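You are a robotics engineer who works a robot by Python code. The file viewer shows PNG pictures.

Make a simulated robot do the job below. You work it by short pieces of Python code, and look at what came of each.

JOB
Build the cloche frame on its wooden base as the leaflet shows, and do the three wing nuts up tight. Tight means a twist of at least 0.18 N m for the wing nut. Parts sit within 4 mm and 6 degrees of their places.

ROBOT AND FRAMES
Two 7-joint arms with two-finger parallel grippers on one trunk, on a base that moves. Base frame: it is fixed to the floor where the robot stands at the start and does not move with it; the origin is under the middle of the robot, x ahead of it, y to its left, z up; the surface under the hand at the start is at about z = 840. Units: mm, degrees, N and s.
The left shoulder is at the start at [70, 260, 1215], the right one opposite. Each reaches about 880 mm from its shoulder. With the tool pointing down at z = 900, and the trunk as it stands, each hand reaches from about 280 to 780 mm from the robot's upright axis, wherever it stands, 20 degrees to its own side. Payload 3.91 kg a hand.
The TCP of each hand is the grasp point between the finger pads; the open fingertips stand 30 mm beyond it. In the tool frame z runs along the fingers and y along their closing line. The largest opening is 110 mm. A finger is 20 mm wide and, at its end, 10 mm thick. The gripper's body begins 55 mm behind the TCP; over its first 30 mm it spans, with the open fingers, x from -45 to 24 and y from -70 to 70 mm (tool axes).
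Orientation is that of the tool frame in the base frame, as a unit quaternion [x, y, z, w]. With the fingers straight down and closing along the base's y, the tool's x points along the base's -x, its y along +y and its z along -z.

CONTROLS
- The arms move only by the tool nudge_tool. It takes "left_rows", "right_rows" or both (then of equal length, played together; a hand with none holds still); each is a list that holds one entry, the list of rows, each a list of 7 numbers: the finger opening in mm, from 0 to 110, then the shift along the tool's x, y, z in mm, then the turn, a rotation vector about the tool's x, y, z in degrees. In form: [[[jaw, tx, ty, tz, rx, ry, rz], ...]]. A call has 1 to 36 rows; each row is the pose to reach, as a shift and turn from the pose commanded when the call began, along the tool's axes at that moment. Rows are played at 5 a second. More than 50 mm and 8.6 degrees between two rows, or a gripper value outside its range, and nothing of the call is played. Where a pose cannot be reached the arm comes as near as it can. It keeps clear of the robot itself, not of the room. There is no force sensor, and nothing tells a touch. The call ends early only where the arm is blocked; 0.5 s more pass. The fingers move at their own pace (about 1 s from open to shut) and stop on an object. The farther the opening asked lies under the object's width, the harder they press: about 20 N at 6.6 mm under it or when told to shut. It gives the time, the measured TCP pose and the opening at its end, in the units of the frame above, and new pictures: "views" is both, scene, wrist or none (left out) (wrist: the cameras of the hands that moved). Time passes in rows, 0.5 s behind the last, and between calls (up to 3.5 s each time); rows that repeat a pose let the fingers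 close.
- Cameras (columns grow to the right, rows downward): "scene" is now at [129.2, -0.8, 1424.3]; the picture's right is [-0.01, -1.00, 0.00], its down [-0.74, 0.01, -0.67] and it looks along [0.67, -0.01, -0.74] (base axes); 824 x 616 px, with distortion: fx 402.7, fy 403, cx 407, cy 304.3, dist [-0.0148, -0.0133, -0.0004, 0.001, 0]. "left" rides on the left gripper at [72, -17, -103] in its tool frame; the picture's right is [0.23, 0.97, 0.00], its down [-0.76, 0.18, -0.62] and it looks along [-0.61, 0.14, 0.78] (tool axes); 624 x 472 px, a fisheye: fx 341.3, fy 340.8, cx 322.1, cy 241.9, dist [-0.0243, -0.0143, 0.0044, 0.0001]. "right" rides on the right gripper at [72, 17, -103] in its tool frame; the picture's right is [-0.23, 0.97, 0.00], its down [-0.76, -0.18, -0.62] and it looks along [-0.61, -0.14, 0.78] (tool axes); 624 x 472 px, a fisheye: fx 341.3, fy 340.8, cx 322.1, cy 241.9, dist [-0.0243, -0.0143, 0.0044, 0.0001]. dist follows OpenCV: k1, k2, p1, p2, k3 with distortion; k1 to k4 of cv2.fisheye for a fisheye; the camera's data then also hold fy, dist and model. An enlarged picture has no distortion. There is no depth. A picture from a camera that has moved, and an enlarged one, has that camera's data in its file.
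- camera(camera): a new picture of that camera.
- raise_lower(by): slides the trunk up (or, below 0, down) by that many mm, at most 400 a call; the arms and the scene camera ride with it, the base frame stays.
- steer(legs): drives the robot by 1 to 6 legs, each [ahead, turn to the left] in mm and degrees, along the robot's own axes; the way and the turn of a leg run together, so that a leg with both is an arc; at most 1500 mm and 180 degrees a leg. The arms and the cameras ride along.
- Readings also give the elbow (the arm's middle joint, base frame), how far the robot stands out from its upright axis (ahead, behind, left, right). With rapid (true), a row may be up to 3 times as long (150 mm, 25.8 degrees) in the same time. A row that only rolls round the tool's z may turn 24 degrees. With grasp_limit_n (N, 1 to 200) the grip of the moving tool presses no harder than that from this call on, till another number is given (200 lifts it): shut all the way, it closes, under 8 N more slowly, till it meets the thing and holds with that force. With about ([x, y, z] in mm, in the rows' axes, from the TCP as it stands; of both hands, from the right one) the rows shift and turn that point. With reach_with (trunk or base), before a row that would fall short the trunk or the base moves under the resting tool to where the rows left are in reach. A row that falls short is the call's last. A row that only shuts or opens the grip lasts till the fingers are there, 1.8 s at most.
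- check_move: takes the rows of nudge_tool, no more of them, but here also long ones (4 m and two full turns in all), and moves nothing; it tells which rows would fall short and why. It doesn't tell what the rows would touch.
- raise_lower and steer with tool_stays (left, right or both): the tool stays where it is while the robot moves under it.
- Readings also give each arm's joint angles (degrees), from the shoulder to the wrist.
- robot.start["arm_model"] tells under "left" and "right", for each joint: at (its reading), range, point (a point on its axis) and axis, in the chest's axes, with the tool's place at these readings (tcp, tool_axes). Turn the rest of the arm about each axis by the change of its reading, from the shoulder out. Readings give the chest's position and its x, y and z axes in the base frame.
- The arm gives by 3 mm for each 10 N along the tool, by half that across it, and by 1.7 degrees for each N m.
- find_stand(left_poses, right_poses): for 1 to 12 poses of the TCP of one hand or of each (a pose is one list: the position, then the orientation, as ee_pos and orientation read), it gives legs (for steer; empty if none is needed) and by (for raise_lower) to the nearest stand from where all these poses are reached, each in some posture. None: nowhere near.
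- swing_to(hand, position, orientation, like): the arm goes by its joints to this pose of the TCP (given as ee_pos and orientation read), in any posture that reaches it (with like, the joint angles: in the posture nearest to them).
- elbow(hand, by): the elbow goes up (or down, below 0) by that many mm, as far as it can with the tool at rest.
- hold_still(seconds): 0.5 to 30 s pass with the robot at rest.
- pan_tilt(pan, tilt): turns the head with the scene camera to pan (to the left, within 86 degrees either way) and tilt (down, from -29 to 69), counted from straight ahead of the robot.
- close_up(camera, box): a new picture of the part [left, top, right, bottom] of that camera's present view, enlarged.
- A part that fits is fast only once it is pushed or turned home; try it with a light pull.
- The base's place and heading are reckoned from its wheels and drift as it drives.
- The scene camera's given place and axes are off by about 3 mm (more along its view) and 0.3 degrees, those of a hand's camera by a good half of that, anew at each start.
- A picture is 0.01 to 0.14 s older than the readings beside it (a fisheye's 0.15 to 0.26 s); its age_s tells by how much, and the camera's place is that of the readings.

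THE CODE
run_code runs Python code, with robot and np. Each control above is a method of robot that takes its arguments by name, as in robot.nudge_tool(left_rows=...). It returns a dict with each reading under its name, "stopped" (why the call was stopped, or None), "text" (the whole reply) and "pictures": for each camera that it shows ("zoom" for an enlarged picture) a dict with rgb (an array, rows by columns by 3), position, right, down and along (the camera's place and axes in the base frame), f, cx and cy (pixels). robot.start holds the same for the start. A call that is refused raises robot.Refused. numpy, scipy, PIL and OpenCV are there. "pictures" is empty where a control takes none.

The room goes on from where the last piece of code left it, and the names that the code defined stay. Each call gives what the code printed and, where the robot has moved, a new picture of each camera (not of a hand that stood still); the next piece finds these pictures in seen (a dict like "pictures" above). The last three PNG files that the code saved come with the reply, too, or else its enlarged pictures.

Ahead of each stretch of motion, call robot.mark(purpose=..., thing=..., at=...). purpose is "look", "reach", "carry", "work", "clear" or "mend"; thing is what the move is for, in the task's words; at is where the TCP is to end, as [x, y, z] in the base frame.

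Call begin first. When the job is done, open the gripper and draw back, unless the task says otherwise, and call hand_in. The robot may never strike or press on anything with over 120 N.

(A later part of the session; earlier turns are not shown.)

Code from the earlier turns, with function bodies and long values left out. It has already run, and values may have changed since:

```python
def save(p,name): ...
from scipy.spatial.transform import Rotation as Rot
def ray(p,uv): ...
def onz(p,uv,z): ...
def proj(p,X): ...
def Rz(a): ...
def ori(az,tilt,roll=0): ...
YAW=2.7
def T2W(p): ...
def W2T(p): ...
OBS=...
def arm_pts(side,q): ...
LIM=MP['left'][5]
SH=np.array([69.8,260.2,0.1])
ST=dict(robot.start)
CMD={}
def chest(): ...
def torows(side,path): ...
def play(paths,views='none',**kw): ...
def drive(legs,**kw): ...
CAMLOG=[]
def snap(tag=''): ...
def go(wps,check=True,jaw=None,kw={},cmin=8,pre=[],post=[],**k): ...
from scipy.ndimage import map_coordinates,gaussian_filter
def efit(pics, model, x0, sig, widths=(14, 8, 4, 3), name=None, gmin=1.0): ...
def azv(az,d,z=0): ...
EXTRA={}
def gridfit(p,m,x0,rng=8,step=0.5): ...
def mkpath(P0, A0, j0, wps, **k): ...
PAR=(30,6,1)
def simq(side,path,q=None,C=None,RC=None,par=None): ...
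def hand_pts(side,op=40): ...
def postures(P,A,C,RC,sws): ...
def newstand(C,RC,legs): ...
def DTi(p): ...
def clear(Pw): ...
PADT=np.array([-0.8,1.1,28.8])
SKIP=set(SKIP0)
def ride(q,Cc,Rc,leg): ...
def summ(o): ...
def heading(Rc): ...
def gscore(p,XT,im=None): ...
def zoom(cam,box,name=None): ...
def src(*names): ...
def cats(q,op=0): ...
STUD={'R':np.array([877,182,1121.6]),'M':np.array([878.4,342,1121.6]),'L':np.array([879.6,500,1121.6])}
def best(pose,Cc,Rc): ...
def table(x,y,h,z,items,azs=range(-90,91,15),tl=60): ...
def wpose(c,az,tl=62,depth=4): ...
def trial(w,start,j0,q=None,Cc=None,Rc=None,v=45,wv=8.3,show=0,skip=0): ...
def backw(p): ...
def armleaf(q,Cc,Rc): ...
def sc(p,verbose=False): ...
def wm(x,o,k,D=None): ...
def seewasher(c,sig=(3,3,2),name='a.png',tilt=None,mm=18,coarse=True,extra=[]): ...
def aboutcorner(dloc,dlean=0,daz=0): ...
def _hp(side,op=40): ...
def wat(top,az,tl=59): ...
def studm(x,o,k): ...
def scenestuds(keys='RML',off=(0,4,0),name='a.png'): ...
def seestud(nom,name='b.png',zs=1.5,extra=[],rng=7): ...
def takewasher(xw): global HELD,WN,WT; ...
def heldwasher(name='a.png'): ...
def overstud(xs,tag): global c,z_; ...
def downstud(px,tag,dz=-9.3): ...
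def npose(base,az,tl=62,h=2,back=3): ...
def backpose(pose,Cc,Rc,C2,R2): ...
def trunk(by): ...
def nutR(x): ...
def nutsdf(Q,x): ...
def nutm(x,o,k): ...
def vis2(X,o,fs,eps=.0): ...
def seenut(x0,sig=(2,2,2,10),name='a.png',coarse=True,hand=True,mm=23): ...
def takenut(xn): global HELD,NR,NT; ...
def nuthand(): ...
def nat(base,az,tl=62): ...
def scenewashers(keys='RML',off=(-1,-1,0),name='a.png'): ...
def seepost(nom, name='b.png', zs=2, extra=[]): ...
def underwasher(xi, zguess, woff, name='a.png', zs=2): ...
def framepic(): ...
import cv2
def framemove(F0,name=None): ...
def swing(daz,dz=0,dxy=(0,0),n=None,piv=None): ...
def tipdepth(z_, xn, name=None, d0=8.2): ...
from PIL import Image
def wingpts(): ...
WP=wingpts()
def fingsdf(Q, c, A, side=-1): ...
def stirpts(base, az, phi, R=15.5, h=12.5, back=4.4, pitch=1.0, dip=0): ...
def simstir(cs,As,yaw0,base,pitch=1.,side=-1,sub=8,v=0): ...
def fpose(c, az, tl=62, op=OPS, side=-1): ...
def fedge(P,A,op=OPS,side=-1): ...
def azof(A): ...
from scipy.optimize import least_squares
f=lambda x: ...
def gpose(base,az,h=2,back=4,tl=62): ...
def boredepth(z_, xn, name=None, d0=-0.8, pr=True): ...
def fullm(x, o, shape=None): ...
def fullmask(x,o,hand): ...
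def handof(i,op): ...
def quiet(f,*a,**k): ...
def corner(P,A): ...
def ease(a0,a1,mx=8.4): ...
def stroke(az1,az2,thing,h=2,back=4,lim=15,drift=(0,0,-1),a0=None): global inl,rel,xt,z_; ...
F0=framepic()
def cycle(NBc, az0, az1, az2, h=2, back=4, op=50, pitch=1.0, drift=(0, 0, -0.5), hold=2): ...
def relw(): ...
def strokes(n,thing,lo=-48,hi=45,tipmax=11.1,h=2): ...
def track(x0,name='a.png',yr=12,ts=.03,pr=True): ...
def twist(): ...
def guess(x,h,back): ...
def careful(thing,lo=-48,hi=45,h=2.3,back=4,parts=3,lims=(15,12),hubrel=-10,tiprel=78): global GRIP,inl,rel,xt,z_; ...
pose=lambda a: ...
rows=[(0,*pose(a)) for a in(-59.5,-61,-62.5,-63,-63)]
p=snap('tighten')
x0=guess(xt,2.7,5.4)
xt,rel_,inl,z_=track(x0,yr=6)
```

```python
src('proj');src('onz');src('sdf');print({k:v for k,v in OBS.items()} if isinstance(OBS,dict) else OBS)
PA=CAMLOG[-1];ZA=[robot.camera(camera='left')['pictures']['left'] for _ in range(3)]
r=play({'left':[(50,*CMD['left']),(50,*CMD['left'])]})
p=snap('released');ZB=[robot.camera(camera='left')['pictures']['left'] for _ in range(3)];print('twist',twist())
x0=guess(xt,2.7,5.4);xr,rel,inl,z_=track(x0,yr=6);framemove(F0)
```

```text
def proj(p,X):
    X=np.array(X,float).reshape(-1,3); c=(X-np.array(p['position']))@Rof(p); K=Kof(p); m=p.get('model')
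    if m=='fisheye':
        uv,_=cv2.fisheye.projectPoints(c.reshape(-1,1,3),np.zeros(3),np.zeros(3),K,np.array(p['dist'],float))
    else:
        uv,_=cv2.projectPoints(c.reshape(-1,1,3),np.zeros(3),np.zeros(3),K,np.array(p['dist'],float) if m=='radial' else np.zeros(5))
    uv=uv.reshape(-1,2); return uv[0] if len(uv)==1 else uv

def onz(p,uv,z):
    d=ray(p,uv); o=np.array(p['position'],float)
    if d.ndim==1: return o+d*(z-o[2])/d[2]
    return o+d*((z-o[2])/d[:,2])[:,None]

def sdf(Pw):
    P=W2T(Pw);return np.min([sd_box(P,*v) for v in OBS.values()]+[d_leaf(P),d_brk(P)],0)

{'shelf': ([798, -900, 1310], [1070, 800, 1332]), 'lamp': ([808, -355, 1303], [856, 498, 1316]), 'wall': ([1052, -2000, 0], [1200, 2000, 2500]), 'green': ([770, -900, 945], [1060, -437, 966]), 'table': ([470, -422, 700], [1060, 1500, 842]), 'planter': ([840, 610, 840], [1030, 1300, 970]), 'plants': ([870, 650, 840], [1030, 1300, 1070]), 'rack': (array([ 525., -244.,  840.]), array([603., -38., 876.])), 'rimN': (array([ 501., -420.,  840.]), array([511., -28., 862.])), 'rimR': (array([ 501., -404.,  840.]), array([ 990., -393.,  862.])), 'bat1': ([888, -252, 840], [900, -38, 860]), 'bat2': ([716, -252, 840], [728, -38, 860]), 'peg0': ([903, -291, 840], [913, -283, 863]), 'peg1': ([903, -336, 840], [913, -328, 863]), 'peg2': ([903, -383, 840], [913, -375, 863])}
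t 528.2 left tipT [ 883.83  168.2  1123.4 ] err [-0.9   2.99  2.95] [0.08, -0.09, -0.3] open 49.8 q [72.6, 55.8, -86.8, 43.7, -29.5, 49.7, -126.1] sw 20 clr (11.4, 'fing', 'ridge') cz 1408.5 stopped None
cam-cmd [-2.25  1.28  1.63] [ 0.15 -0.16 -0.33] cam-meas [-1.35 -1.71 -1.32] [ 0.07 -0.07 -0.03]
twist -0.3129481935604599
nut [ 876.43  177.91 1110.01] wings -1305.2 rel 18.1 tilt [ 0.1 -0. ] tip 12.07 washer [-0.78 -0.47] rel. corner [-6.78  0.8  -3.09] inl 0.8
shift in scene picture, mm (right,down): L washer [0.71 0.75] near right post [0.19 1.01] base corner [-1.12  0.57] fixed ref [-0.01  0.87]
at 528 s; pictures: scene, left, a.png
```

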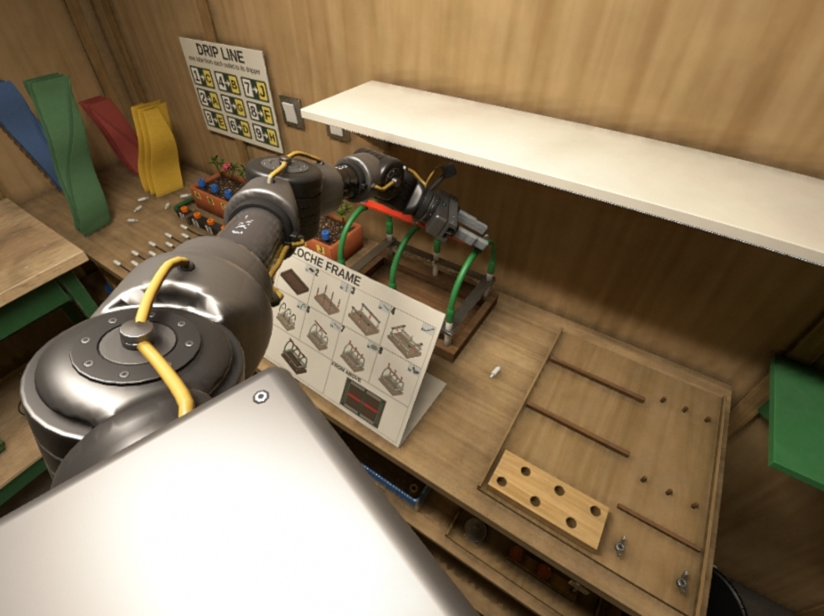

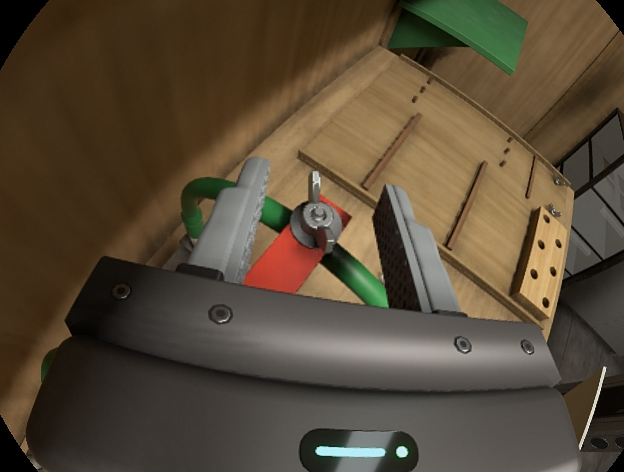

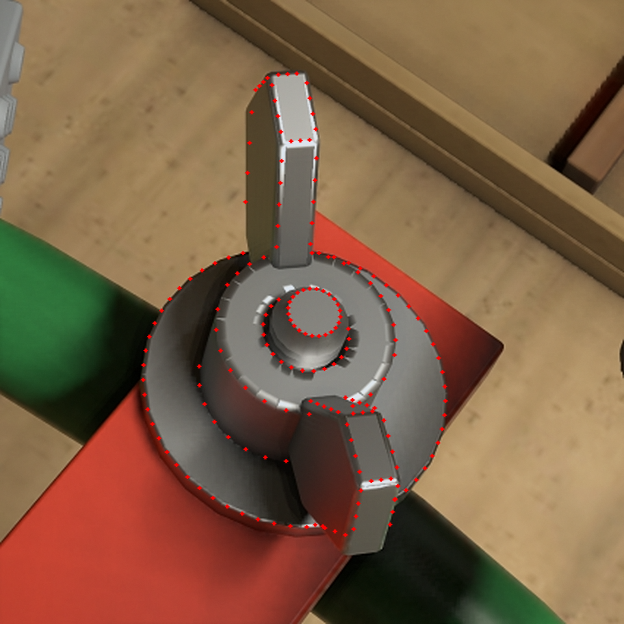

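```python
def raycast(p,uv):
    o=W2T(np.array(p['position'],float));d=np.array([W2T(v) for v in ray(p,uv).reshape(-1,3)]);t=np.full(len(d),3000.)
    for k in('wall','table','green','rack','planter'):
        lo,hi=map(np.array,OBS[k]);a=(lo-o)/d;b=(hi-o)/d;t0=np.minimum(a,b).max(1);t1=np.maximum(a,b).min(1);t=np.where((t0<t1)&(t0>0),np.minimum(t,t0),t)
    tf=np.where(d[:,2]<0,-o[2]/d[:,2],1e9);far=t>=3000;t=np.minimum(t,tf)
    return np.array([T2W(v) for v in o+d*t[:,None]]),far
def spring(ZA,ZB,PA,name='b.png'):
    g=lambda L:np.mean([cv2.cvtColor(p['rgb'],cv2.COLOR_RGB2GRAY).astype(np.float32) for p in L],0)
    def hp(a):a=np.log(a+6);a=cv2.GaussianBlur(a,(0,0),.7)-cv2.GaussianBlur(a,(0,0),5);return np.clip(128+a*500,0,255).astype(np.uint8)
    a,b=hp(g(ZA)),hp(g(ZB));p=ZA[0];m=np.full(a.shape,255,np.uint8)
    cv2.fillPoly(m,[np.array([[30,472],[55,320],[95,245],[165,250],[225,145],[410,170],[480,305],[545,312],[590,400],[595,472]])],0)
    yy,xx=np.mgrid[:472,:624];m[np.hypot(xx-322,yy-242)>325]=0
    u=cv2.goodFeaturesToTrack(a,500,.02,8,mask=m,blockSize=7);v,ok,_=cv2.calcOpticalFlowPyrLK(a,b,u,None,winSize=(15,15),maxLevel=2);w,ok2,_=cv2.calcOpticalFlowPyrLK(b,a,v,None,winSize=(15,15),maxLevel=2)
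    k=(ok.ravel()&ok2.ravel()).astype(bool)&(np.linalg.norm(w-u,axis=2).ravel()<.15);u=u[k,0].astype(float);v=v[k,0].astype(float);X,far=raycast(p,u);P=PA[1]
    def f(x):
        R=Rot.from_rotvec(np.radians(x[3:])).as_matrix();return (proj(p,(X-P-x[:3])@R+P)-v).ravel()
    s=least_squares(f,np.zeros(6),loss='cauchy',f_scale=.15);sd=np.sqrt(np.diag(np.linalg.inv(s.jac.T@s.jac)))*.15;e=np.hypot(*s.fun.reshape(-1,2).T)
    im=p['rgb'].copy()
    for a_,b_,e_ in zip(u,v,e):cv2.line(im,tuple(int(t) for t in a_),tuple(int(t) for t in a_+(b_-a_)*4),(0,255,0) if e_<.3 else (255,0,0),1)
    Image.fromarray(im).save(name)
    print('n',len(u),'med %.2f'%np.median(e),'hand moved',W2T(s.x[:3]),'turned',s.x[3:].round(3).tolist(),'sd',sd.round(3).tolist())
    Fl=-s.x[:3]*np.array([6.7,6.7,5.4]);arm=PA[2]@(PADT-[10,0,0]);Mz=np.cross(arm,Fl)[2]/1000
    print('twist by the spring-back %.2f N m; less the side force: %.2f'%(-s.x[5]/1.7,-s.x[5]/1.7-Mz));return s.x
spring(ZA,ZB,PA)
```

```text
n 124 med 0.17 hand moved [ 0.07 -0.42  0.12] turned [0.07, -0.079, -0.856] sd [0.107, 0.112, 0.129, 0.011, 0.013, 0.008]
twist by the spring-back 0.50 N m; less the side force: 0.49
at 528 s; pictures: b.png
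```

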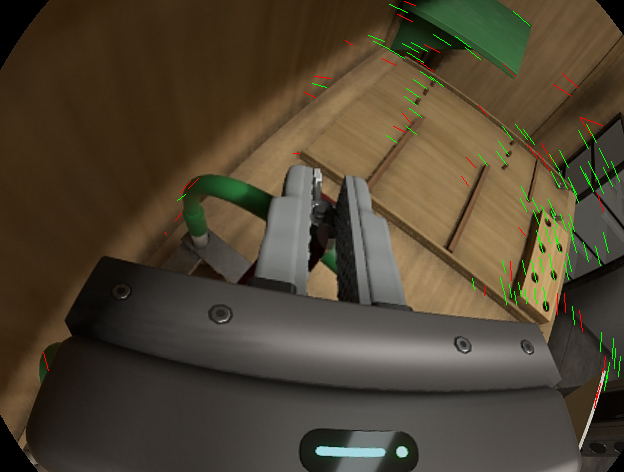

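```python
def addnut(k,xy):
    c=DTi([xy[0],xy[1],0])[:2]
    EXTRA['nut'+k]=lambda P,c=c:np.hypot(np.maximum(np.hypot(P[:,0]-c[0],P[:,1]-c[1])-19,0),np.maximum(P[:,2]-1129,0))
addnut('R',(877.5,175.5));SKIP|={('fing','hoopR'),('fing','hoopM'),('fing','hoopL')}
Cn,Rn=chest()
def sweep(nm,Cc,Rc,sws=(-15,0),lo=-70,hi=85):
    b=np.r_[STUD[nm][:2],1111]
    for sw in sws:
        a0=20;P,A=gpose(b,a0);q=postures(P,A,Cc,Rc,[sw])[0][0];res={}
        for end in(lo,hi):
            az=np.arange(a0,end,np.sign(end-a0)*7.5);o_=simq('left',[(50,*gpose(b,a)) for a in az],q,Cc,Rc,PAR)
            for a,x in zip(az,o_):
                c=cats2(x[0],Cc,Rc);res[a]='%d%s/%s j%d%s'%(c[0],c[1][:3],c[2][:5],np.minimum(x[0]-LIM[:,0],LIM[:,1]-x[0]).min(),'' if x[1]<.5 else ' X')
        print(nm,'sw',sw,' | '.join('%d: %s'%(a,res[a]) for a in sorted(res) if a<-20 or a>45))
def cats2(q,Cc,Rc,op=50):
    P,A,o=arm_pts('left',q);o.update({k:v@A.T+P for k,v in hand_pts('left',op).items()});best=(1e9,)
    for k,v in o.items():
        if k in('fing','cam'):continue
        for kk,d in clear(v@Rc.T+Cc).items():
            if (k,kk) not in SKIP and d<best[0]:best=(d,k,kk)
    return best
for legs in([0,0],[100,0]):
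    Cc,Rc=newstand(Cn,Rn,legs);print('stand',Cc.round())
    for nm in'ML':sweep(nm,Cc,Rc,sws=(-10,))
```

```text
stand [  73. -111. 1408.]
M sw -10 -62: 36bod/ridge j20 X | -55: 36bod/ridge j20 X | -47: 34bod/ridge j14 | -40: 37bod/ridge j35 | -32: 41bod/ridge j50 | -25: 48bod/ridge j59 | 50: 32bod/ridge j34 | 57: 23bod/ridge j29 | 65: 16bod/ridge j25 | 72: 16bod/ridge j22 | 80: 16bod/ridge j21
L sw -10 -62: 54bod/leaf j20 X | -55: 59bod/leaf j20 X | -47: 64bod/leaf j20 X | -40: 68bod/leaf j20 X | -32: 70bod/hoopL j20 X | -25: 63bod/hoopL j20 X | 50: 30bod/ridge j56 | 57: 22bod/ridge j50 | 65: 16bod/ridge j43 | 72: 16bod/ridge j31 | 80: 11w5/lamp j2 X
stand [ 170. -136. 1408.]
M sw -10 -62: 3w5/shelf j24 | -55: 14w5/shelf j25 | -47: 34bod/ridge j39 | -40: 37bod/ridge j52 | -32: 41bod/ridge j63 | -25: 48bod/ridge j53 | 50: 32bod/ridge j27 | 57: 23bod/ridge j20 | 65: 16bod/ridge j14 | 72: 16bod/ridge j9 | 80: 16bod/ridge j5
L sw -10 -62: 49w6/shelf j20 X | -55: 49w6/shelf j20 X | -47: 50w6/shelf j20 X | -40: 54w6/shelf j20 X | -32: 57bod/hoopL j11 | -25: 29w5/brk j24 | 50: 30bod/ridge j43 | 57: 22bod/ridge j44 | 65: 16bod/ridge j38 | 72: 16bod/ridge j33 | 80: 16bod/ridge j28
at 528 s; pictures: none, as the robot has not moved
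```

```python
S_=robot.camera(camera='scene')['pictures']['scene'];NX={}
for nm,c in(('N1',[552,-277,849.5]),('N2',[552,-377,849.5])):
    c=T2W(np.array(c));u=proj(S_,c+[0,0,9]);h_=22;zs=zoom('scene',[u[0]-h_,u[1]-h_,u[0]+h_,u[1]+h_]);o=np.array(zs['position'])
    x=np.r_[c,YAW,0,0];ms=vis2(nutm(x,o,0)[0],o,[lambda Q:nutsdf(Q,x)]*2);m=lambda x,o,k:tuple(v[ms] for v in nutm(x,o,k))
    x=gridfit(zs,m,x,8,.4)
    x=efit([zs],m,x,[3,3,.01,8,.01,.01],widths=(8,5,3),name=nm+'.png');NX[nm]=x;print(nm,W2T(x[:3]),x[3]-YAW)
zs=zoom('scene',[560,480,720,610]);save(zs,'c.png')
```

```text
fit n 90 med 0.66 inl 0.66 sd [0.03 0.02 0.01 0.07 0.01 0.01]
N1 [ 547.53 -280.13  849.5 ] -0.7935120558128574
  fit n 95 med 0.70 inl 0.62 sd [0.03 0.02 0.01 0.07 0.01 0.01]
N2 [ 546.3  -380.26  849.5 ] -0.15173291179271864
at 528 s; pictures: N1.png, N2.png, c.png
```

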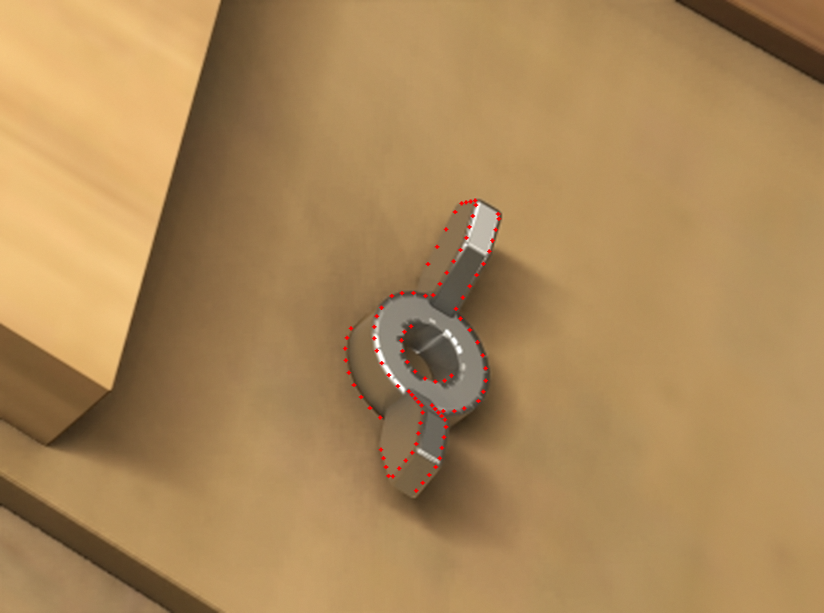

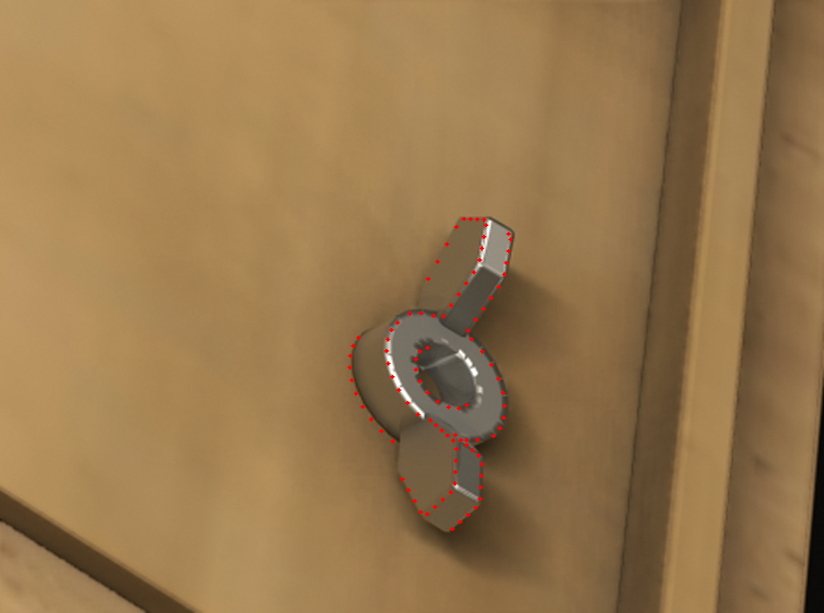

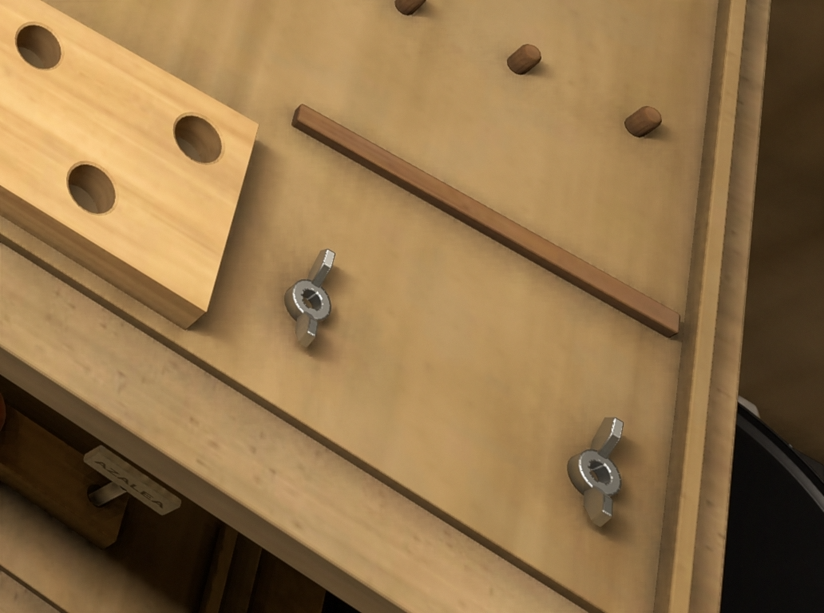

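```python
for nm,uv,z in(('rack top far',(258,124),876),('rack top near',(206,311),876),('rack foot near',(190,328),849.5),('rim top inner a',(727,20),862),('rim top inner b',(671,600),862),('rim top outer',(690,600),862),('rim foot inner',(660,600),849.5),('near rim top inner',(300,418),862),('batten top',(300,105),860)):
    print(nm,W2T(onz(zs,np.array(uv,float),z)))
b1=np.array([551.,-277.5,849.5])
for az in(5,0,-5,-10,-15):
    P,A=gpose(b1,az,2.5,4)
    print(az,[(q.round().tolist(),round(sw),cats2(q,Cn,Rn,22),cats(q,22)) for q,sw,E in postures(P,A,Cn,Rn,[10,40])])
```

```text
rack top far [ 592.95 -243.83  876.  ]
rack top near [ 513.63 -243.36  876.  ]
rack foot near [ 516.02 -245.3   849.5 ]
rim top inner a [ 753.65 -405.05  862.  ]
rim top inner b [ 517.59 -404.27  862.  ]
rim top outer [ 521.19 -409.8   862.  ]
rim foot inner [ 520.95 -406.27  849.5 ]
near rim top inner [ 503.2  -284.35  862.  ]
batten top [ 618.92 -260.07  860.  ]
5 [([48.0, -18.0, -113.0, 49.0, -59.0, -87.0, 2.0], 10, (21.262625897042767, 'body', 'table'), 'arm 119/table fing 2/rack body 21/table cam 119/rack'), ([49.0, -22.0, -120.0, 44.0, -68.0, -80.0, 14.0], 23, (21.26233538430474, 'body', 'table'), 'arm 116/table fing 2/rack body 21/table cam 119/rack')]
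0 [([49.0, -15.0, -116.0, 57.0, -54.0, -87.0, -2.0], 10, (21.76875199418352, 'body', 'table'), 'arm 122/table fing 1/rack body 21/table cam 118/rack'), ([51.0, -22.0, -127.0, 49.0, -70.0, -75.0, 20.0], 30, (21.74907960882145, 'body', 'table'), 'arm 118/table fing 1/rack body 21/table cam 118/rack')]
-5 [([51.0, -11.0, -120.0, 64.0, -45.0, -87.0, -10.0], 10, (21.31238689743993, 'body', 'table'), 'arm 117/table fing 0/rack body 21/table cam 116/rack'), ([54.0, -22.0, -134.0, 54.0, -70.0, -72.0, 24.0], 36, (21.307774752162338, 'body', 'table'), 'arm 118/table fing 0/rack body 21/table cam 116/rack')]
-10 [([54.0, -8.0, -126.0, 71.0, -25.0, -87.0, -26.0], 10, (21.0049090782413, 'body', 'table'), 'arm 111/table fing -1/rack body 21/table cam 115/rack'), ([56.0, -21.0, -138.0, 60.0, -68.0, -72.0, 24.0], 39, (21.020255009500023, 'body', 'table'), 'arm 119/table fing -1/rack body 21/table cam 115/rack')]
-15 [([55.0, -5.0, -133.0, 75.0, 4.0, -85.0, -50.0], 10, (21.016724304135096, 'body', 'table'), 'arm 105/table fing -2/rack body 21/table cam 113/rack'), ([59.0, -19.0, -140.0, 66.0, -60.0, -74.0, 18.0], 39, (21.040845690047263, 'body', 'table'), 'arm 118/table fing -2/rack body 21/table cam 113/rack')]
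at 528 s; pictures: none, as the robot has not moved
```

```python
def cp(c,az,tl=62):return npose(np.array(c,float),az,tl,0,0)
Pc,Ac=CMD['left'];c0=corner(Pc,Ac);nb=c0+rel;print(c0,nb)
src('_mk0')
OFF=np.array([-1.2,1.7,1.5])
def route(azg=-4,up=42,back=-10):
    return [(*cp(nb+azv(-42,-4,5),-42),50),(*cp(nb+azv(-22,-28,8),-22),50),(*cp([822,120,1120],-8),24),(*cp([735,-60,1040],-10),24),(*cp([600,-235,940],azg-2),24),(*cp(b1-OFF+azv(azg,back+4,up+4),azg),24),(*cp(b1-OFF+azv(azg,back,up),azg),24,.2)]
del EXTRA['nutR']
pth,res=trial(route(),CMD['left'],50,show=2)
addnut('R',(877.5,175.5))
for j,P_,A_ in pth[:10]:
    Q=nb+WP@Rz(xr[3]-YAW).T;a=azof(A_);print(round(a),(corner(P_,A_)-nb).round(1),[round(fingsdf(Q,fedge(P_,A_,j,s),ori(a,62,180),s).min(),1) for s in(-1,1)],j)
```

```text
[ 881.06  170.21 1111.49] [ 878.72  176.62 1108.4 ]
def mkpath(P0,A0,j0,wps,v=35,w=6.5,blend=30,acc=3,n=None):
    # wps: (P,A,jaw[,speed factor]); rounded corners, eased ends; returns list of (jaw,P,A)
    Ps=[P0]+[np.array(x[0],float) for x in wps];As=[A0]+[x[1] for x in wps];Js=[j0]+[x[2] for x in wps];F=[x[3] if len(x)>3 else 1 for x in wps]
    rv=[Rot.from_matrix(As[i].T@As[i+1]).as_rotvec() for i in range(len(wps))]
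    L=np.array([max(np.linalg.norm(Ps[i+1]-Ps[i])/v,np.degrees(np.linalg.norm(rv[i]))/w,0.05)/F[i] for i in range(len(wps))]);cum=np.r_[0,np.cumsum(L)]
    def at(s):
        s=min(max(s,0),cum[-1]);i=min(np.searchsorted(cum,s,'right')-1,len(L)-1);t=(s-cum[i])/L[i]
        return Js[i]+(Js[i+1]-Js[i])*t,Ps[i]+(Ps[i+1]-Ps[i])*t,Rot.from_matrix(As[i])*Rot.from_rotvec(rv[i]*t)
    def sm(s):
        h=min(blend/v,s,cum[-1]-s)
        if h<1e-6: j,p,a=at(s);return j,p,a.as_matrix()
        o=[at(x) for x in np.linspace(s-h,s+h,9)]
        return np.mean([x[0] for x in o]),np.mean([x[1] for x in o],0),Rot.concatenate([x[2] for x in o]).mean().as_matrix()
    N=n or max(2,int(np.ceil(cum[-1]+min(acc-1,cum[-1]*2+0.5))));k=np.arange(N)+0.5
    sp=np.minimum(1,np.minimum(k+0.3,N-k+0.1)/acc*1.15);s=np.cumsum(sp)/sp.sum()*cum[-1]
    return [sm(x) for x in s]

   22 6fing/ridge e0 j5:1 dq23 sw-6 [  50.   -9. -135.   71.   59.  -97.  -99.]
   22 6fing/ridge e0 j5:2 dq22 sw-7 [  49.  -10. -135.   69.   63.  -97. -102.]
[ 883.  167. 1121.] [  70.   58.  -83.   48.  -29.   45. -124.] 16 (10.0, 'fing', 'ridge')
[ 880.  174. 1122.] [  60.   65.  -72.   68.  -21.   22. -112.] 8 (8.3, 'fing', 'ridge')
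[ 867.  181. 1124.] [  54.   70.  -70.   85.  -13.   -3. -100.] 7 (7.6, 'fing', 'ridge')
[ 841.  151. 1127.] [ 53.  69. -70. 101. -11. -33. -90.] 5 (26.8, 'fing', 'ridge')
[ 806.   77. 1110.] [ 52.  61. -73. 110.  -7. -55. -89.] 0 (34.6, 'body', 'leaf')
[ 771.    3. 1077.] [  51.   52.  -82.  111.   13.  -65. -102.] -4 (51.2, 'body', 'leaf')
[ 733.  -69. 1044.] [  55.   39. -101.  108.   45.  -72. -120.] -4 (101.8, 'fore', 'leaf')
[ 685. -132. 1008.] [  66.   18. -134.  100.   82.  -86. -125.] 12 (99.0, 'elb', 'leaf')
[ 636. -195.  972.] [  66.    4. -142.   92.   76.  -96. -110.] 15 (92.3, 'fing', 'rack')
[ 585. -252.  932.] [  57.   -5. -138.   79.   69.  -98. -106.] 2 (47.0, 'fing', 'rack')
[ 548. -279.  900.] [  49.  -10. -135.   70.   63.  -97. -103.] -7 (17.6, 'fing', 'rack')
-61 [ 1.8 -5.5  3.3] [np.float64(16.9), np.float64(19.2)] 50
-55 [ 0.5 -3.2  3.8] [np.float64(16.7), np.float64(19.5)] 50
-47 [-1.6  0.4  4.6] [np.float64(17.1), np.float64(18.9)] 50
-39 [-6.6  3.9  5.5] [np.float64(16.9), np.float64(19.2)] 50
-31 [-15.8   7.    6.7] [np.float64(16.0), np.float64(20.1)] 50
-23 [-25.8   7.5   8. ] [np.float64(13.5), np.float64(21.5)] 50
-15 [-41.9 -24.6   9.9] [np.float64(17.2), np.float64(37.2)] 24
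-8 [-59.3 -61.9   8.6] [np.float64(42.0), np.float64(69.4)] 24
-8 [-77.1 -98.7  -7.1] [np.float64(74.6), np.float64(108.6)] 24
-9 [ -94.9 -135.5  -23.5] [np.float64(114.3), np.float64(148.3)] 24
at 528 s; pictures: none, as the robot has not moved
```

```python
del EXTRA['nutR']
def route(azm=-25,azg=-4,up=42,back=-10,mid=[735,-60,1040],m2=[590,-250,925],az2=None):
    return [(*cp(nb+azv(-42,-4,5),-42),50),(*cp(nb+azv(-25,-30,8),-25),50),(*cp([822,120,1120],max(azm,-20)),24),(*cp(mid,azm),24),(*cp(m2,(azm+azg)/2 if az2 is None else az2),24),(*cp(b1-OFF+azv(azg,back+4,up+4),azg),24),(*cp(b1-OFF+azv(azg,back,up),azg),24,.2)]
for azm in(-15,-25,-35,-45):
    for azg in(-7,0):
        print(azm,azg);w=route(azm,azg)+[(*gpose(b1-OFF,azg,2.5,4),24,.25)];pth,res=trial(w,CMD['left'],50,skip=8)
addnut('R',(877.5,175.5))
for dz in(0,-60,-120,-180):
    P,A=gpose(b1,-4,2.5,4);print(dz,[(q.round().tolist(),round(sw)) for q,sw,E in postures(P,A,Cn+[0,0,dz],Rn,[-10,10,30])])
```

```text
-15 -7
   25 0fing/rack e0 j5:0 dq19 sw-66 [  22.   -9.  -90.   54.   72.  -49. -144.]
   25 0fing/rack e0 j5:0 dq18 sw-66 [  23.   -9.  -91.   54.   72.  -49. -144.]
-15 0
   25 1fing/rack e0 j5:0 dq20 sw-85 [  19.  -17.  -79.   45.   74.  -42. -148.]
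   25 1fing/rack e0 j5:0 dq21 sw-87 [  18.  -17.  -78.   45.   74.  -40. -149.]
-25 -7
   25 0fing/rack e0 j5:0 dq16 sw-66 [  22.   -9.  -91.   54.   72.  -49. -144.]
   25 0fing/rack e0 j5:0 dq16 sw-64 [  23.   -9.  -92.   54.   72.  -51. -143.]
-25 0
   25 1fing/rack e0 j5:0 dq18 sw-85 [  19.  -17.  -79.   45.   74.  -42. -148.]
   25 1fing/rack e0 j5:0 dq18 sw-86 [  19.  -17.  -79.   45.   74.  -41. -148.]
-35 -7
   26 0fing/rack e0 j5:0 dq13 sw-67 [  22.   -9.  -90.   54.   72.  -48. -145.]
   26 0fing/rack e0 j5:0 dq13 sw-63 [  23.   -9.  -93.   54.   72.  -51. -142.]
-35 0
   26 1fing/rack e0 j5:0 dq15 sw-85 [  19.  -17.  -80.   45.   74.  -42. -147.]
   26 1fing/rack e0 j5:0 dq15 sw-86 [  19.  -17.  -79.   45.   74.  -41. -148.]
-45 -7
   26 0fing/rack e0 j5:1 dq13 sw-70 [  21.  -10.  -87.   54.   72.  -46. -146.]
   26 0fing/rack e0 j5:0 dq13 sw-64 [  23.   -9.  -92.   54.   72.  -51. -143.]
-45 0
   27 1fing/rack e0 j5:0 dq14 sw-85 [  19.  -16.  -80.   45.   74.  -42. -147.]
   27 1fing/rack e0 j5:0 dq14 sw-85 [  19.  -17.  -80.   45.   74.  -42. -147.]
0 [([46.0, -7.0, -128.0, 64.0, 39.0, -88.0, -84.0], -10), ([51.0, -12.0, -119.0, 62.0, -47.0, -87.0, -8.0], 10), ([53.0, -21.0, -130.0, 54.0, -69.0, -76.0, 20.0], 31)]
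-60 [([50.0, -5.0, -104.0, 77.0, -48.0, -99.0, -20.0], -7), ([54.0, -7.0, -132.0, 78.0, 48.0, -99.0, -90.0], -3), ([54.0, -7.0, -132.0, 78.0, 48.0, -99.0, -90.0], -3)]
-120 [([56.0, 1.0, -110.0, 93.0, -6.0, -105.0, -58.0], -10), ([65.0, -12.0, -143.0, 85.0, 72.0, -112.0, -104.0], 10), ([65.0, -14.0, -147.0, 83.0, 79.0, -114.0, -108.0], 13)]
-180 [([61.0, 1.0, -110.0, 101.0, 8.0, -111.0, -72.0], -10), ([71.0, -7.0, -131.0, 98.0, 51.0, -115.0, -92.0], 7), ([71.0, -7.0, -131.0, 98.0, 51.0, -115.0, -92.0], 7)]
at 528 s; pictures: none, as the robot has not moved
```

```python
b2=b1+[-1.2,-100.1,0]
def pp(b,az,Cc,Rc,sws=(-15,5,25)):
    P,A=gpose(b,az,2.5,4)
    try:return ' '.join('%s%+d'%(str(q.round().astype(int).tolist()).replace(' ',''),sw) for q,sw,E in postures(P,A,Cc,Rc,sws))
    except Exception as e:return 'none'
for leg,dz in(([0,0],22),([-60,0],0),([-120,0],0),([-120,0],-60),([0,15],0),([0,30],-60),([0,-20],0),([-120,-25],0),([-120,25],0),([-200,25],-60),([-200,0],-100)):
    Cc,Rc=newstand(Cn,Rn,leg);Cc=Cc+[0,0,dz];print(leg,dz,(Rc@SH+Cc).round(),pp(b1,-5,Cc,Rc))
for az in(-10,-20,-30,-40,-50):print('N2',az,pp(b2,az,Cn,Rn))
```

```text
[0, 0] 22 [ 204.  124. 1431.] [41,-8,-127,58,42,-82,-88]-15 [49,-10,-125,63,-18,-86,-32]+5 [51,-18,-129,54,-53,-78,4]+24
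[-60, 0] 0 [ 146.  139. 1409.] [44,-7,-117,55,32,-76,-86]-15 [52,-8,-121,59,-10,-80,-44]+5 [56,-16,-127,53,-41,-73,-10]+25
[-120, 0] 0 [  88.  153. 1409.] [46,-10,-111,41,18,-65,-78]-14 [51,-12,-119,43,-4,-67,-52]+5 [55,-16,-126,40,-23,-64,-30]+24
[-120, 0] -60 [  88.  153. 1349.] [51,-4,-108,60,24,-76,-88]-14 [58,-6,-112,61,-15,-77,-48]+4 [63,-13,-120,55,-42,-70,-16]+24
[0, 15] 0 [ 139.  150. 1409.] [42,-19,-127,52,26,-75,-82]-15 [49,-22,-130,55,-8,-77,-46]+4 [50,-23,-131,54,-14,-77,-40]+7
[0, 30] -60 [  69.  158. 1349.] none
[0, -20] 0 [ 277.   65. 1409.] [37,8,-86,73,-80,-110,12]-14 [51,8,-135,82,43,-105,-70]+4 [51,1,-147,75,74,-109,-92]+10
[-120, -25] 0 [ 184.  100. 1409.] [41,13,-108,63,56,-83,-102]-15 [51,16,-108,72,-13,-88,-38]+5 [55,7,-112,62,-61,-81,10]+24
[-120, 25] 0 [ -27.  161. 1409.] none
[-200, 25] -60 [-107.  164. 1349.] none
[-200, 0] -100 [  11.  173. 1309.] [55,-7,-98,48,9,-66,-84]-14 [62,-9,-107,47,-14,-65,-56]+5 [66,-13,-116,44,-30,-60,-34]+24
N2 -10 [43,-19,-120,44,17,-75,-74]-15 [48,-22,-124,45,-14,-75,-42]+4 [49,-23,-125,44,-20,-74,-36]+9
N2 -20 [44,-13,-122,52,27,-69,-86]-14 [51,-16,-129,55,2,-72,-56]+4 [55,-22,-136,53,-26,-69,-24]+25
N2 -30 [44,-8,-122,58,33,-60,-96]-14 [52,-11,-133,61,16,-66,-70]+5 [59,-17,-141,61,-7,-67,-40]+24
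N2 -40 [44,-3,-119,62,33,-49,-104]-14 [53,-7,-133,64,26,-56,-82]+5 [60,-13,-145,65,13,-60,-58]+24
N2 -50 [44,1,-114,65,29,-37,-110]-14 [53,-3,-132,65,28,-44,-90]+5 [60,-9,-147,66,24,-50,-70]+25
at 528 s; pictures: none, as the robot has not moved
```

```python
del EXTRA['nutR']
for bk in(95,110):
  fw=azv(heading(Rn)-YAW,bk)
  for azm in(-15,-25):
    azg=-5;pre=b1-OFF+azv(azg,-8,48)
    w=[(*cp(nb+azv(-42,-4,5),-42),50),(*cp(nb+azv(-25,-30,8),-25),50),(*cp([822,120,1120],max(azm,-20)),24),(*cp([745,-70,1040],azm),24),(*cp(pre+fw+[8,15,12],azg-1),24),(*cp(pre+fw,azg),24,.5)]
    print(bk,azm);pth,res=trial(w,CMD['left'],50,skip=8)
    for o_ in res:
        C2_,R2b,st_,m=ride(o_[-1][0],Cn,Rn,[-bk,0]);p2=mkpath(*st_,24,[(*gpose(b1-OFF,azg,2.5,4),24)],v=12);o2=simq('left',p2,o_[-1][0],C2_,R2b,PAR);print('     ride',m,summ(o2),o2[-1][0].round())
addnut('R',(877.5,175.5))
```

```text
95 -15
   21 30body/leaf e0 j2:15 dq14 sw-39 [  39.   -7. -101.   54.   56.  -68. -123.]
   21 30body/leaf e0 j2:16 dq13 sw-29 [  43.   -6. -107.   57.   49.  -73. -112.]
     ride (21.1, 'fing', 'rack') 0fing/rack e0 j2:11 dq4 sw-46 [  36.  -11.  -98.   39.   44.  -57. -111.]
     ride (21.1, 'fing', 'rack') 0fing/rack e0 j2:12 dq4 sw-36 [  38.  -10. -103.   42.   40.  -62. -103.]
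95 -25
   21 30body/leaf e0 j2:14 dq14 sw-48 [  36.   -9.  -95.   53.   59.  -62. -131.]
   21 30body/leaf e0 j2:15 dq13 sw-37 [  39.   -7. -102.   55.   55.  -69. -121.]
     ride (21.1, 'fing', 'rack') 0fing/rack e0 j2:10 dq4 sw-54 [  34.  -13.  -93.   37.   47.  -53. -117.]
     ride (21.1, 'fing', 'rack') 0fing/rack e0 j2:11 dq4 sw-44 [  36.  -11.  -99.   40.   43.  -58. -110.]
110 -15
   21 30body/leaf e0 j2:15 dq13 sw-40 [  39.   -8.  -98.   52.   51.  -65. -121.]
   21 30body/leaf e0 j2:16 dq12 sw-29 [  43.   -6. -105.   55.   44.  -71. -109.]
     ride (21.1, 'fing', 'rack') 0fing/rack e0 j2:10 dq4 sw-47 [  37.  -13.  -96.   35.   40.  -55. -109.]
     ride (21.1, 'fing', 'rack') 0fing/rack e0 j2:11 dq4 sw-36 [  39.  -11. -102.   38.   35.  -59. -100.]
110 -25
   21 30body/leaf e0 j2:13 dq13 sw-48 [  37.   -9.  -93.   50.   55.  -61. -127.]
   21 30body/leaf e0 j2:15 dq12 sw-36 [  40.   -7. -100.   53.   49.  -67. -117.]
     ride (21.1, 'fing', 'rack') 0fing/rack e0 j2:9 dq4 sw-55 [  35.  -14.  -91.   33.   43.  -51. -114.]
     ride (21.1, 'fing', 'rack') 0fing/rack e0 j2:10 dq4 sw-44 [  37.  -12.  -98.   36.   39.  -56. -106.]
at 528 s; pictures: none, as the robot has not moved
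```

```python
del EXTRA['nutR'];bk=85;fw=azv(heading(Rn)-YAW,bk);azg=-4;pre=b1-OFF+azv(azg,-8,48)
w=[(*cp(nb+azv(-42,-4,5),-42),50),(*cp(nb+azv(-24,-30,8),-24),50),(*cp([822,120,1120],-13),24),(*cp([745,-70,1040],-12),24),(*cp(pre+fw+[8,15,12],azg-1),24),(*cp(pre+fw,azg),24,.5)]
pth,res=trial(w,CMD['left'],50,skip=8)
for j,P_,A_ in pth[:9]:
    Q=nb+WP@Rz(xr[3]-YAW).T;a=azof(A_);print(round(a),(corner(P_,A_)-nb).round(1),[round(float(fingsdf(Q,fedge(P_,A_,j,s),ori(a,62,180),s).min()),1) for s in(-1,1)],j)
robot.mark(purpose='reach',thing='second wing nut',at=list(map(float,gpose(b1,azg,2.5,4)[0])))
r=go(w,v=45,w=8.3,blend=15,cmin=5,kw=dict(grasp_limit_n=20));addnut('R',(877.5,175.5))
p=snap('above N1 a');save(p,'c.png');framemove(F0)
```

```text
21 31body/leaf e0 j2:15 dq15 sw-34 [  40.   -7. -106.   56.   56.  -72. -119.]
   21 31body/leaf e0 j2:16 dq14 sw-25 [  44.   -6. -111.   58.   49.  -77. -109.]
-60 [ 1.8 -5.5  3.3] [16.9, 19.2] 50
-55 [ 0.5 -3.2  3.8] [16.7, 19.5] 50
-47 [-1.6  0.4  4.6] [17.1, 18.9] 50
-39 [-7.5  4.4  5.6] [16.8, 19.3] 50
-30 [-18.6   8.7   6.9] [16.2, 19.9] 50
-23 [-31.    3.    8.5] [7.1, 20.2] 24
-16 [-47.4 -34.9  10.5] [25.8, 48.6] 24
-13 [-63.5 -73.3   4.6] [52.4, 86.4] 24
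-13 [ -78.9 -111.4  -11.5] [92.8, 126.8] 24
21 rows; sim end [  40.   -7. -106.   56.   56.  -72. -119.] sw-34 min (6.4, 'fing', 'ridge') every row is in reach
t 532.8 left tipT [ 630.13 -299.69  906.04] err [-1.65  3.16  0.94] [-0.1, -0.26, -0.1] open 23.7 q [42.2, -6.5, -108.9, 58.0, 55.6, -75.1, -116.2] sw -30 clr (38.4, 'body', 'rack') cz 1405.7 stopped None
cam-cmd [-0.98  2.58  2.99] [-0.06 -0.24 -0.13] cam-meas [ 0.67 -0.58  2.05] [ 0.04  0.02 -0.04]
shift in scene picture, mm (right,down): L washer [ 0.66 -0.84] near right post [ 0.11 -0.52] base corner [-0.27 -0.87] fixed ref [ 0.18 -0.34]
at 533 s; pictures: scene, left, c.png
```

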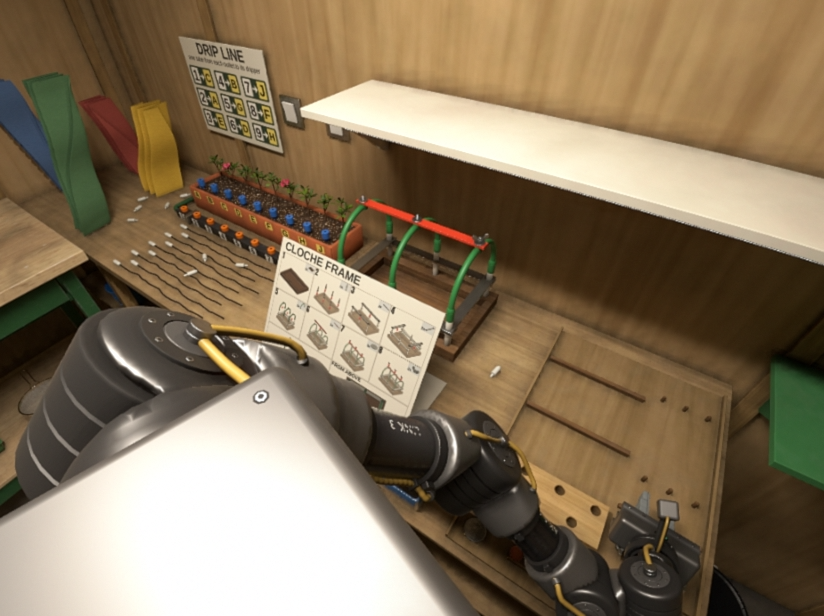

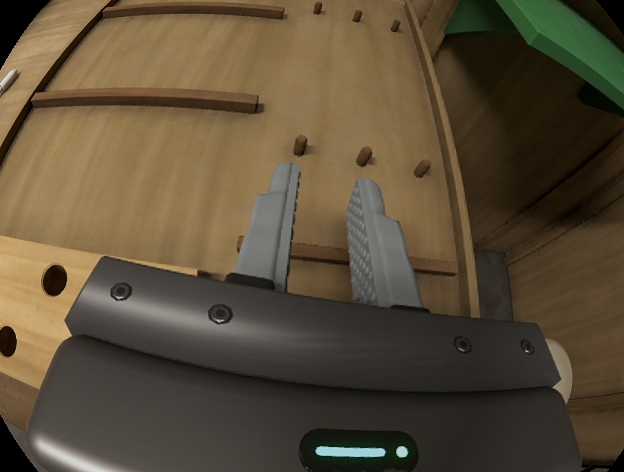

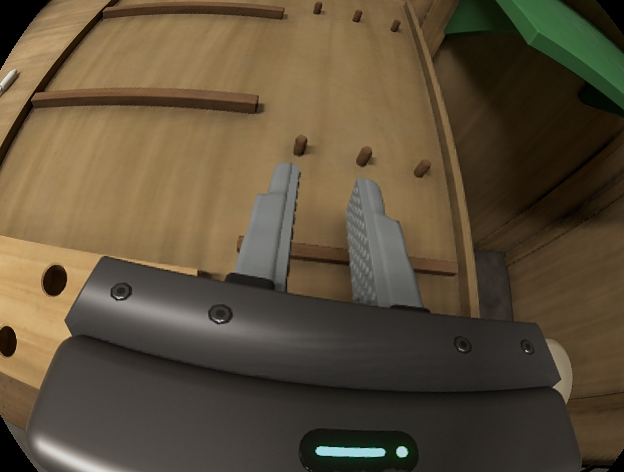

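```python
zs=zoom('scene',[330,185,520,330]);save(zs,'a.png');S_=robot.camera(camera='scene')['pictures']['scene'];SS4=S_
u=proj(S_,T2W([877.5,176,1113]));zs=zoom('scene',[u[0]-20,u[1]-18,u[0]+20,u[1]+14]);save(zs,'b.png')
r=drive([[-bk,0]])
p=snap('above N1');x0=np.r_[T2W(b1),YAW,0,0]
xn,z_=seenut(x0,sig=(4,4,3,8,.05,.05),coarse=True,name='c.png')
```

```text
t 534.5 left tipT [ 551.77 -272.88  905.16] err [0.6  1.39 0.14] [-0.06, -0.1, -0.44] open 23.7 q [42.2, -6.4, -108.8, 58.2, 55.6, -75.1, -116.3] sw -30 clr (21.5, 'fing', 'rack') cz 1407.0 stopped None
t 534.5 right tipT [ 231.24 -671.93 1127.  ] err [ 2.1   3.06 -0.1 ] [-0.01, 0.0, 0.11] open 110.1 q [127.7, 69.3, -136.8, 116.9, -74.6, 6.2, 133.2] sw 30 clr (403.4, 'fing', 'rimN') cz 1407.0 stopped None
None [-9.9, -92.4, -14.1] [-7.0, -91.7, 1407.0] [[0.9703, -0.2419, -0.0024], [0.2419, 0.9703, 0.0004], [0.0023, -0.0009, 1.0]]
cam-cmd [-0.35  1.21  0.73] [-0.03  0.01 -0.46] cam-meas [-0.95 -0.17  0.59] [ 0.02  0.12 -0.02]
  fit n 98 med 0.93 inl 0.46 sd [0.14 0.04 0.28 0.07 0.05 0.05]
  fit n 94 med 0.55 inl 0.67 sd [0.14 0.05 0.29 0.06 0.05 0.05]
nut base [ 552.8  -280.61  848.6 ] wings -0.4 (rel. hand 3.6) [-0.01 -0.01] rel. to pad corner [  8.67  -6.3  -48.13]
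at 535 s; pictures: scene, right, left, a.png, b.png, c.png
```

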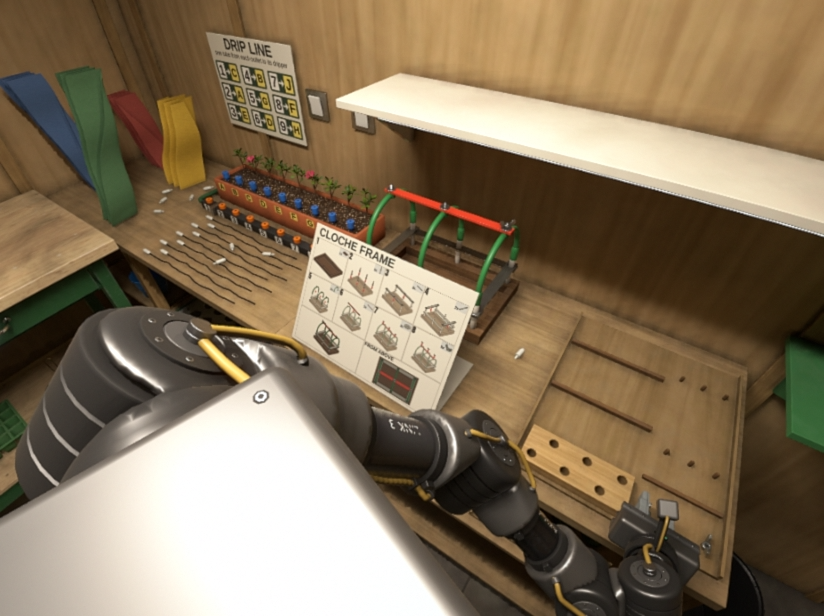

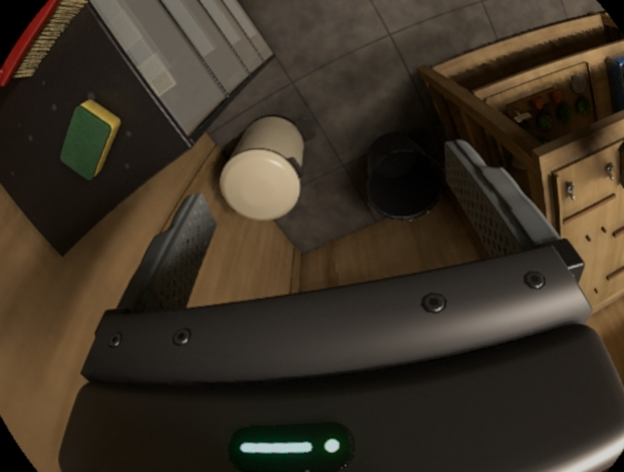

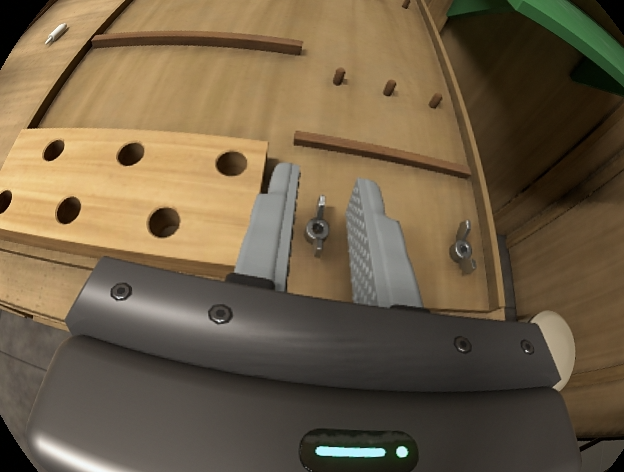

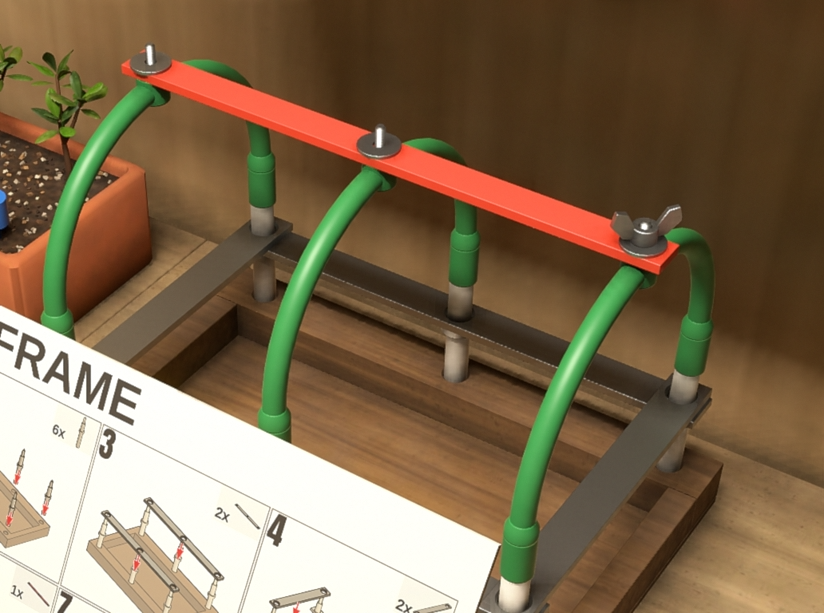

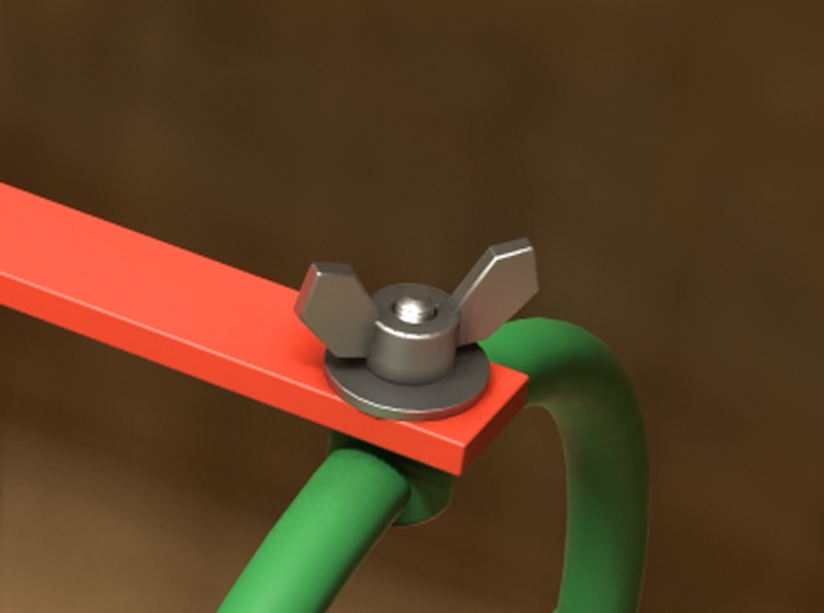

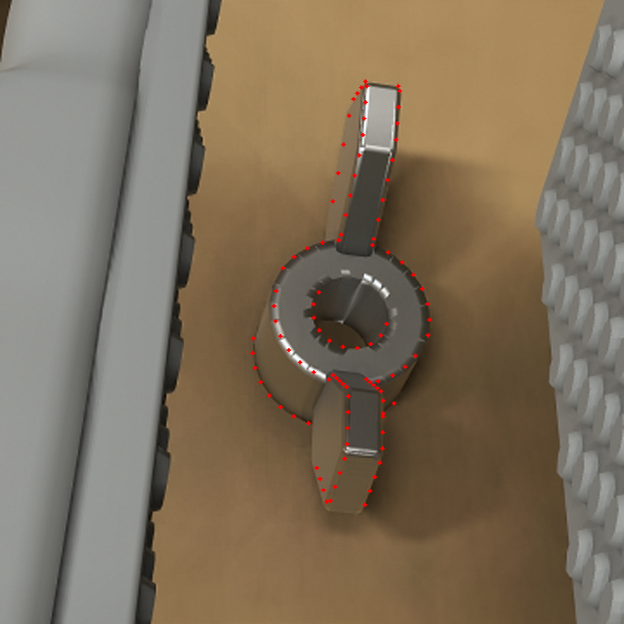

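```python
def barem(x,o):
    X,T=fullm(np.r_[x[:6],8,0,0],o);k=np.r_[0:64,148:len(X)];return X[k],T[k]
def seenut2(x0,sig=(3,3,3,8,.05,.05),name='a.png',yr=9,rng=4,hand=True):
    p=CAMLOG[-1][-1];x=np.array(x0[:6],float);u=proj(p,x[:3]+[0,0,9]);h=24*p['f']/np.linalg.norm(x[:3]+[0,0,9]-p['position']);z_=zoom('left',[u[0]-h,u[1]-h,u[0]+h,u[1]+h]);o=np.array(p['position']);hd=handof(-1,ST['left_opening'])
    mask=lambda x:vis2(barem(x,o)[0],o,[lambda Q:nutsdf(Q,x)+.15,hd,hd]);ms=mask(x);m=lambda x,o,k:tuple(v[ms] for v in barem(x,o))
    if rng:
        im=gaussian_filter(np.sqrt(z_['rgb'].astype(float))*16,(1.5,1.5,0));cs=[gridfit(z_,m,x+np.eye(6)[3]*a,rng,.25) for a in np.arange(-yr,yr+.1,3)];x=max(cs,key=lambda c:gscore(z_,m(c,o,0),im))
    for wd in((9,6),(5,4),(3,3)):
        ms=mask(x);x,t=quiet(efit,[z_],m,x,sig,widths=wd,name=name)
    P,A=CAMLOG[-1][1:3];az=azof(A);rel=W2T(x[:3])-corner(P,A)
    print(t.strip());print('nut',W2T(x[:3]),'wings %.1f rel %.1f'%(x[3]-YAW,(x[3]-YAW-az+45)%180-45),'tilt',x[4:6].round(1),'rel. corner',rel@Rz(az));return x,rel,z_
xn,rel,z_=seenut2(xn+[0,0,2,0,0,0])
x2,rel2,_=seenut2(np.r_[xn[:3]+T2W([-1.2,-100.1,0]),YAW,0,0],name='b.png')
p=CAMLOG[-1][-1];zz=zoom('left',[200,110,330,290]);save(zz,'c.png')
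for nm,uv,z in(('rack far corner',(267,141),876),('rack near',(232,274),876),('rim in a',(440,60),862),('rim in b',(488,270),862)):print(nm,W2T(onz(p,np.array(uv,float),z)))
```

```text
fit n 115 med 0.53 inl 0.73 sd [0.11 0.04 0.21 0.06 0.05 0.05]
nut [ 553.   -280.69  848.22] wings 0.1 rel 4.1 tilt [0.1 0.1] rel. corner [  8.87  -6.36 -48.5 ]
fit n 114 med 0.45 inl 0.88 sd [0.1  0.13 0.19 0.08 0.05 0.05]
nut [ 551.89 -379.45  848.43] wings -0.7 rel 3.3 tilt [-0.   0.1] rel. corner [  14.6  -104.96  -48.3 ]
rack far corner [ 596.54 -244.43  876.  ]
rack near [ 514.86 -236.91  876.  ]
rim in a [ 757.91 -395.45  862.  ]
rim in b [ 536.78 -394.51  862.  ]
at 535 s; pictures: a.png, b.png, c.png
```

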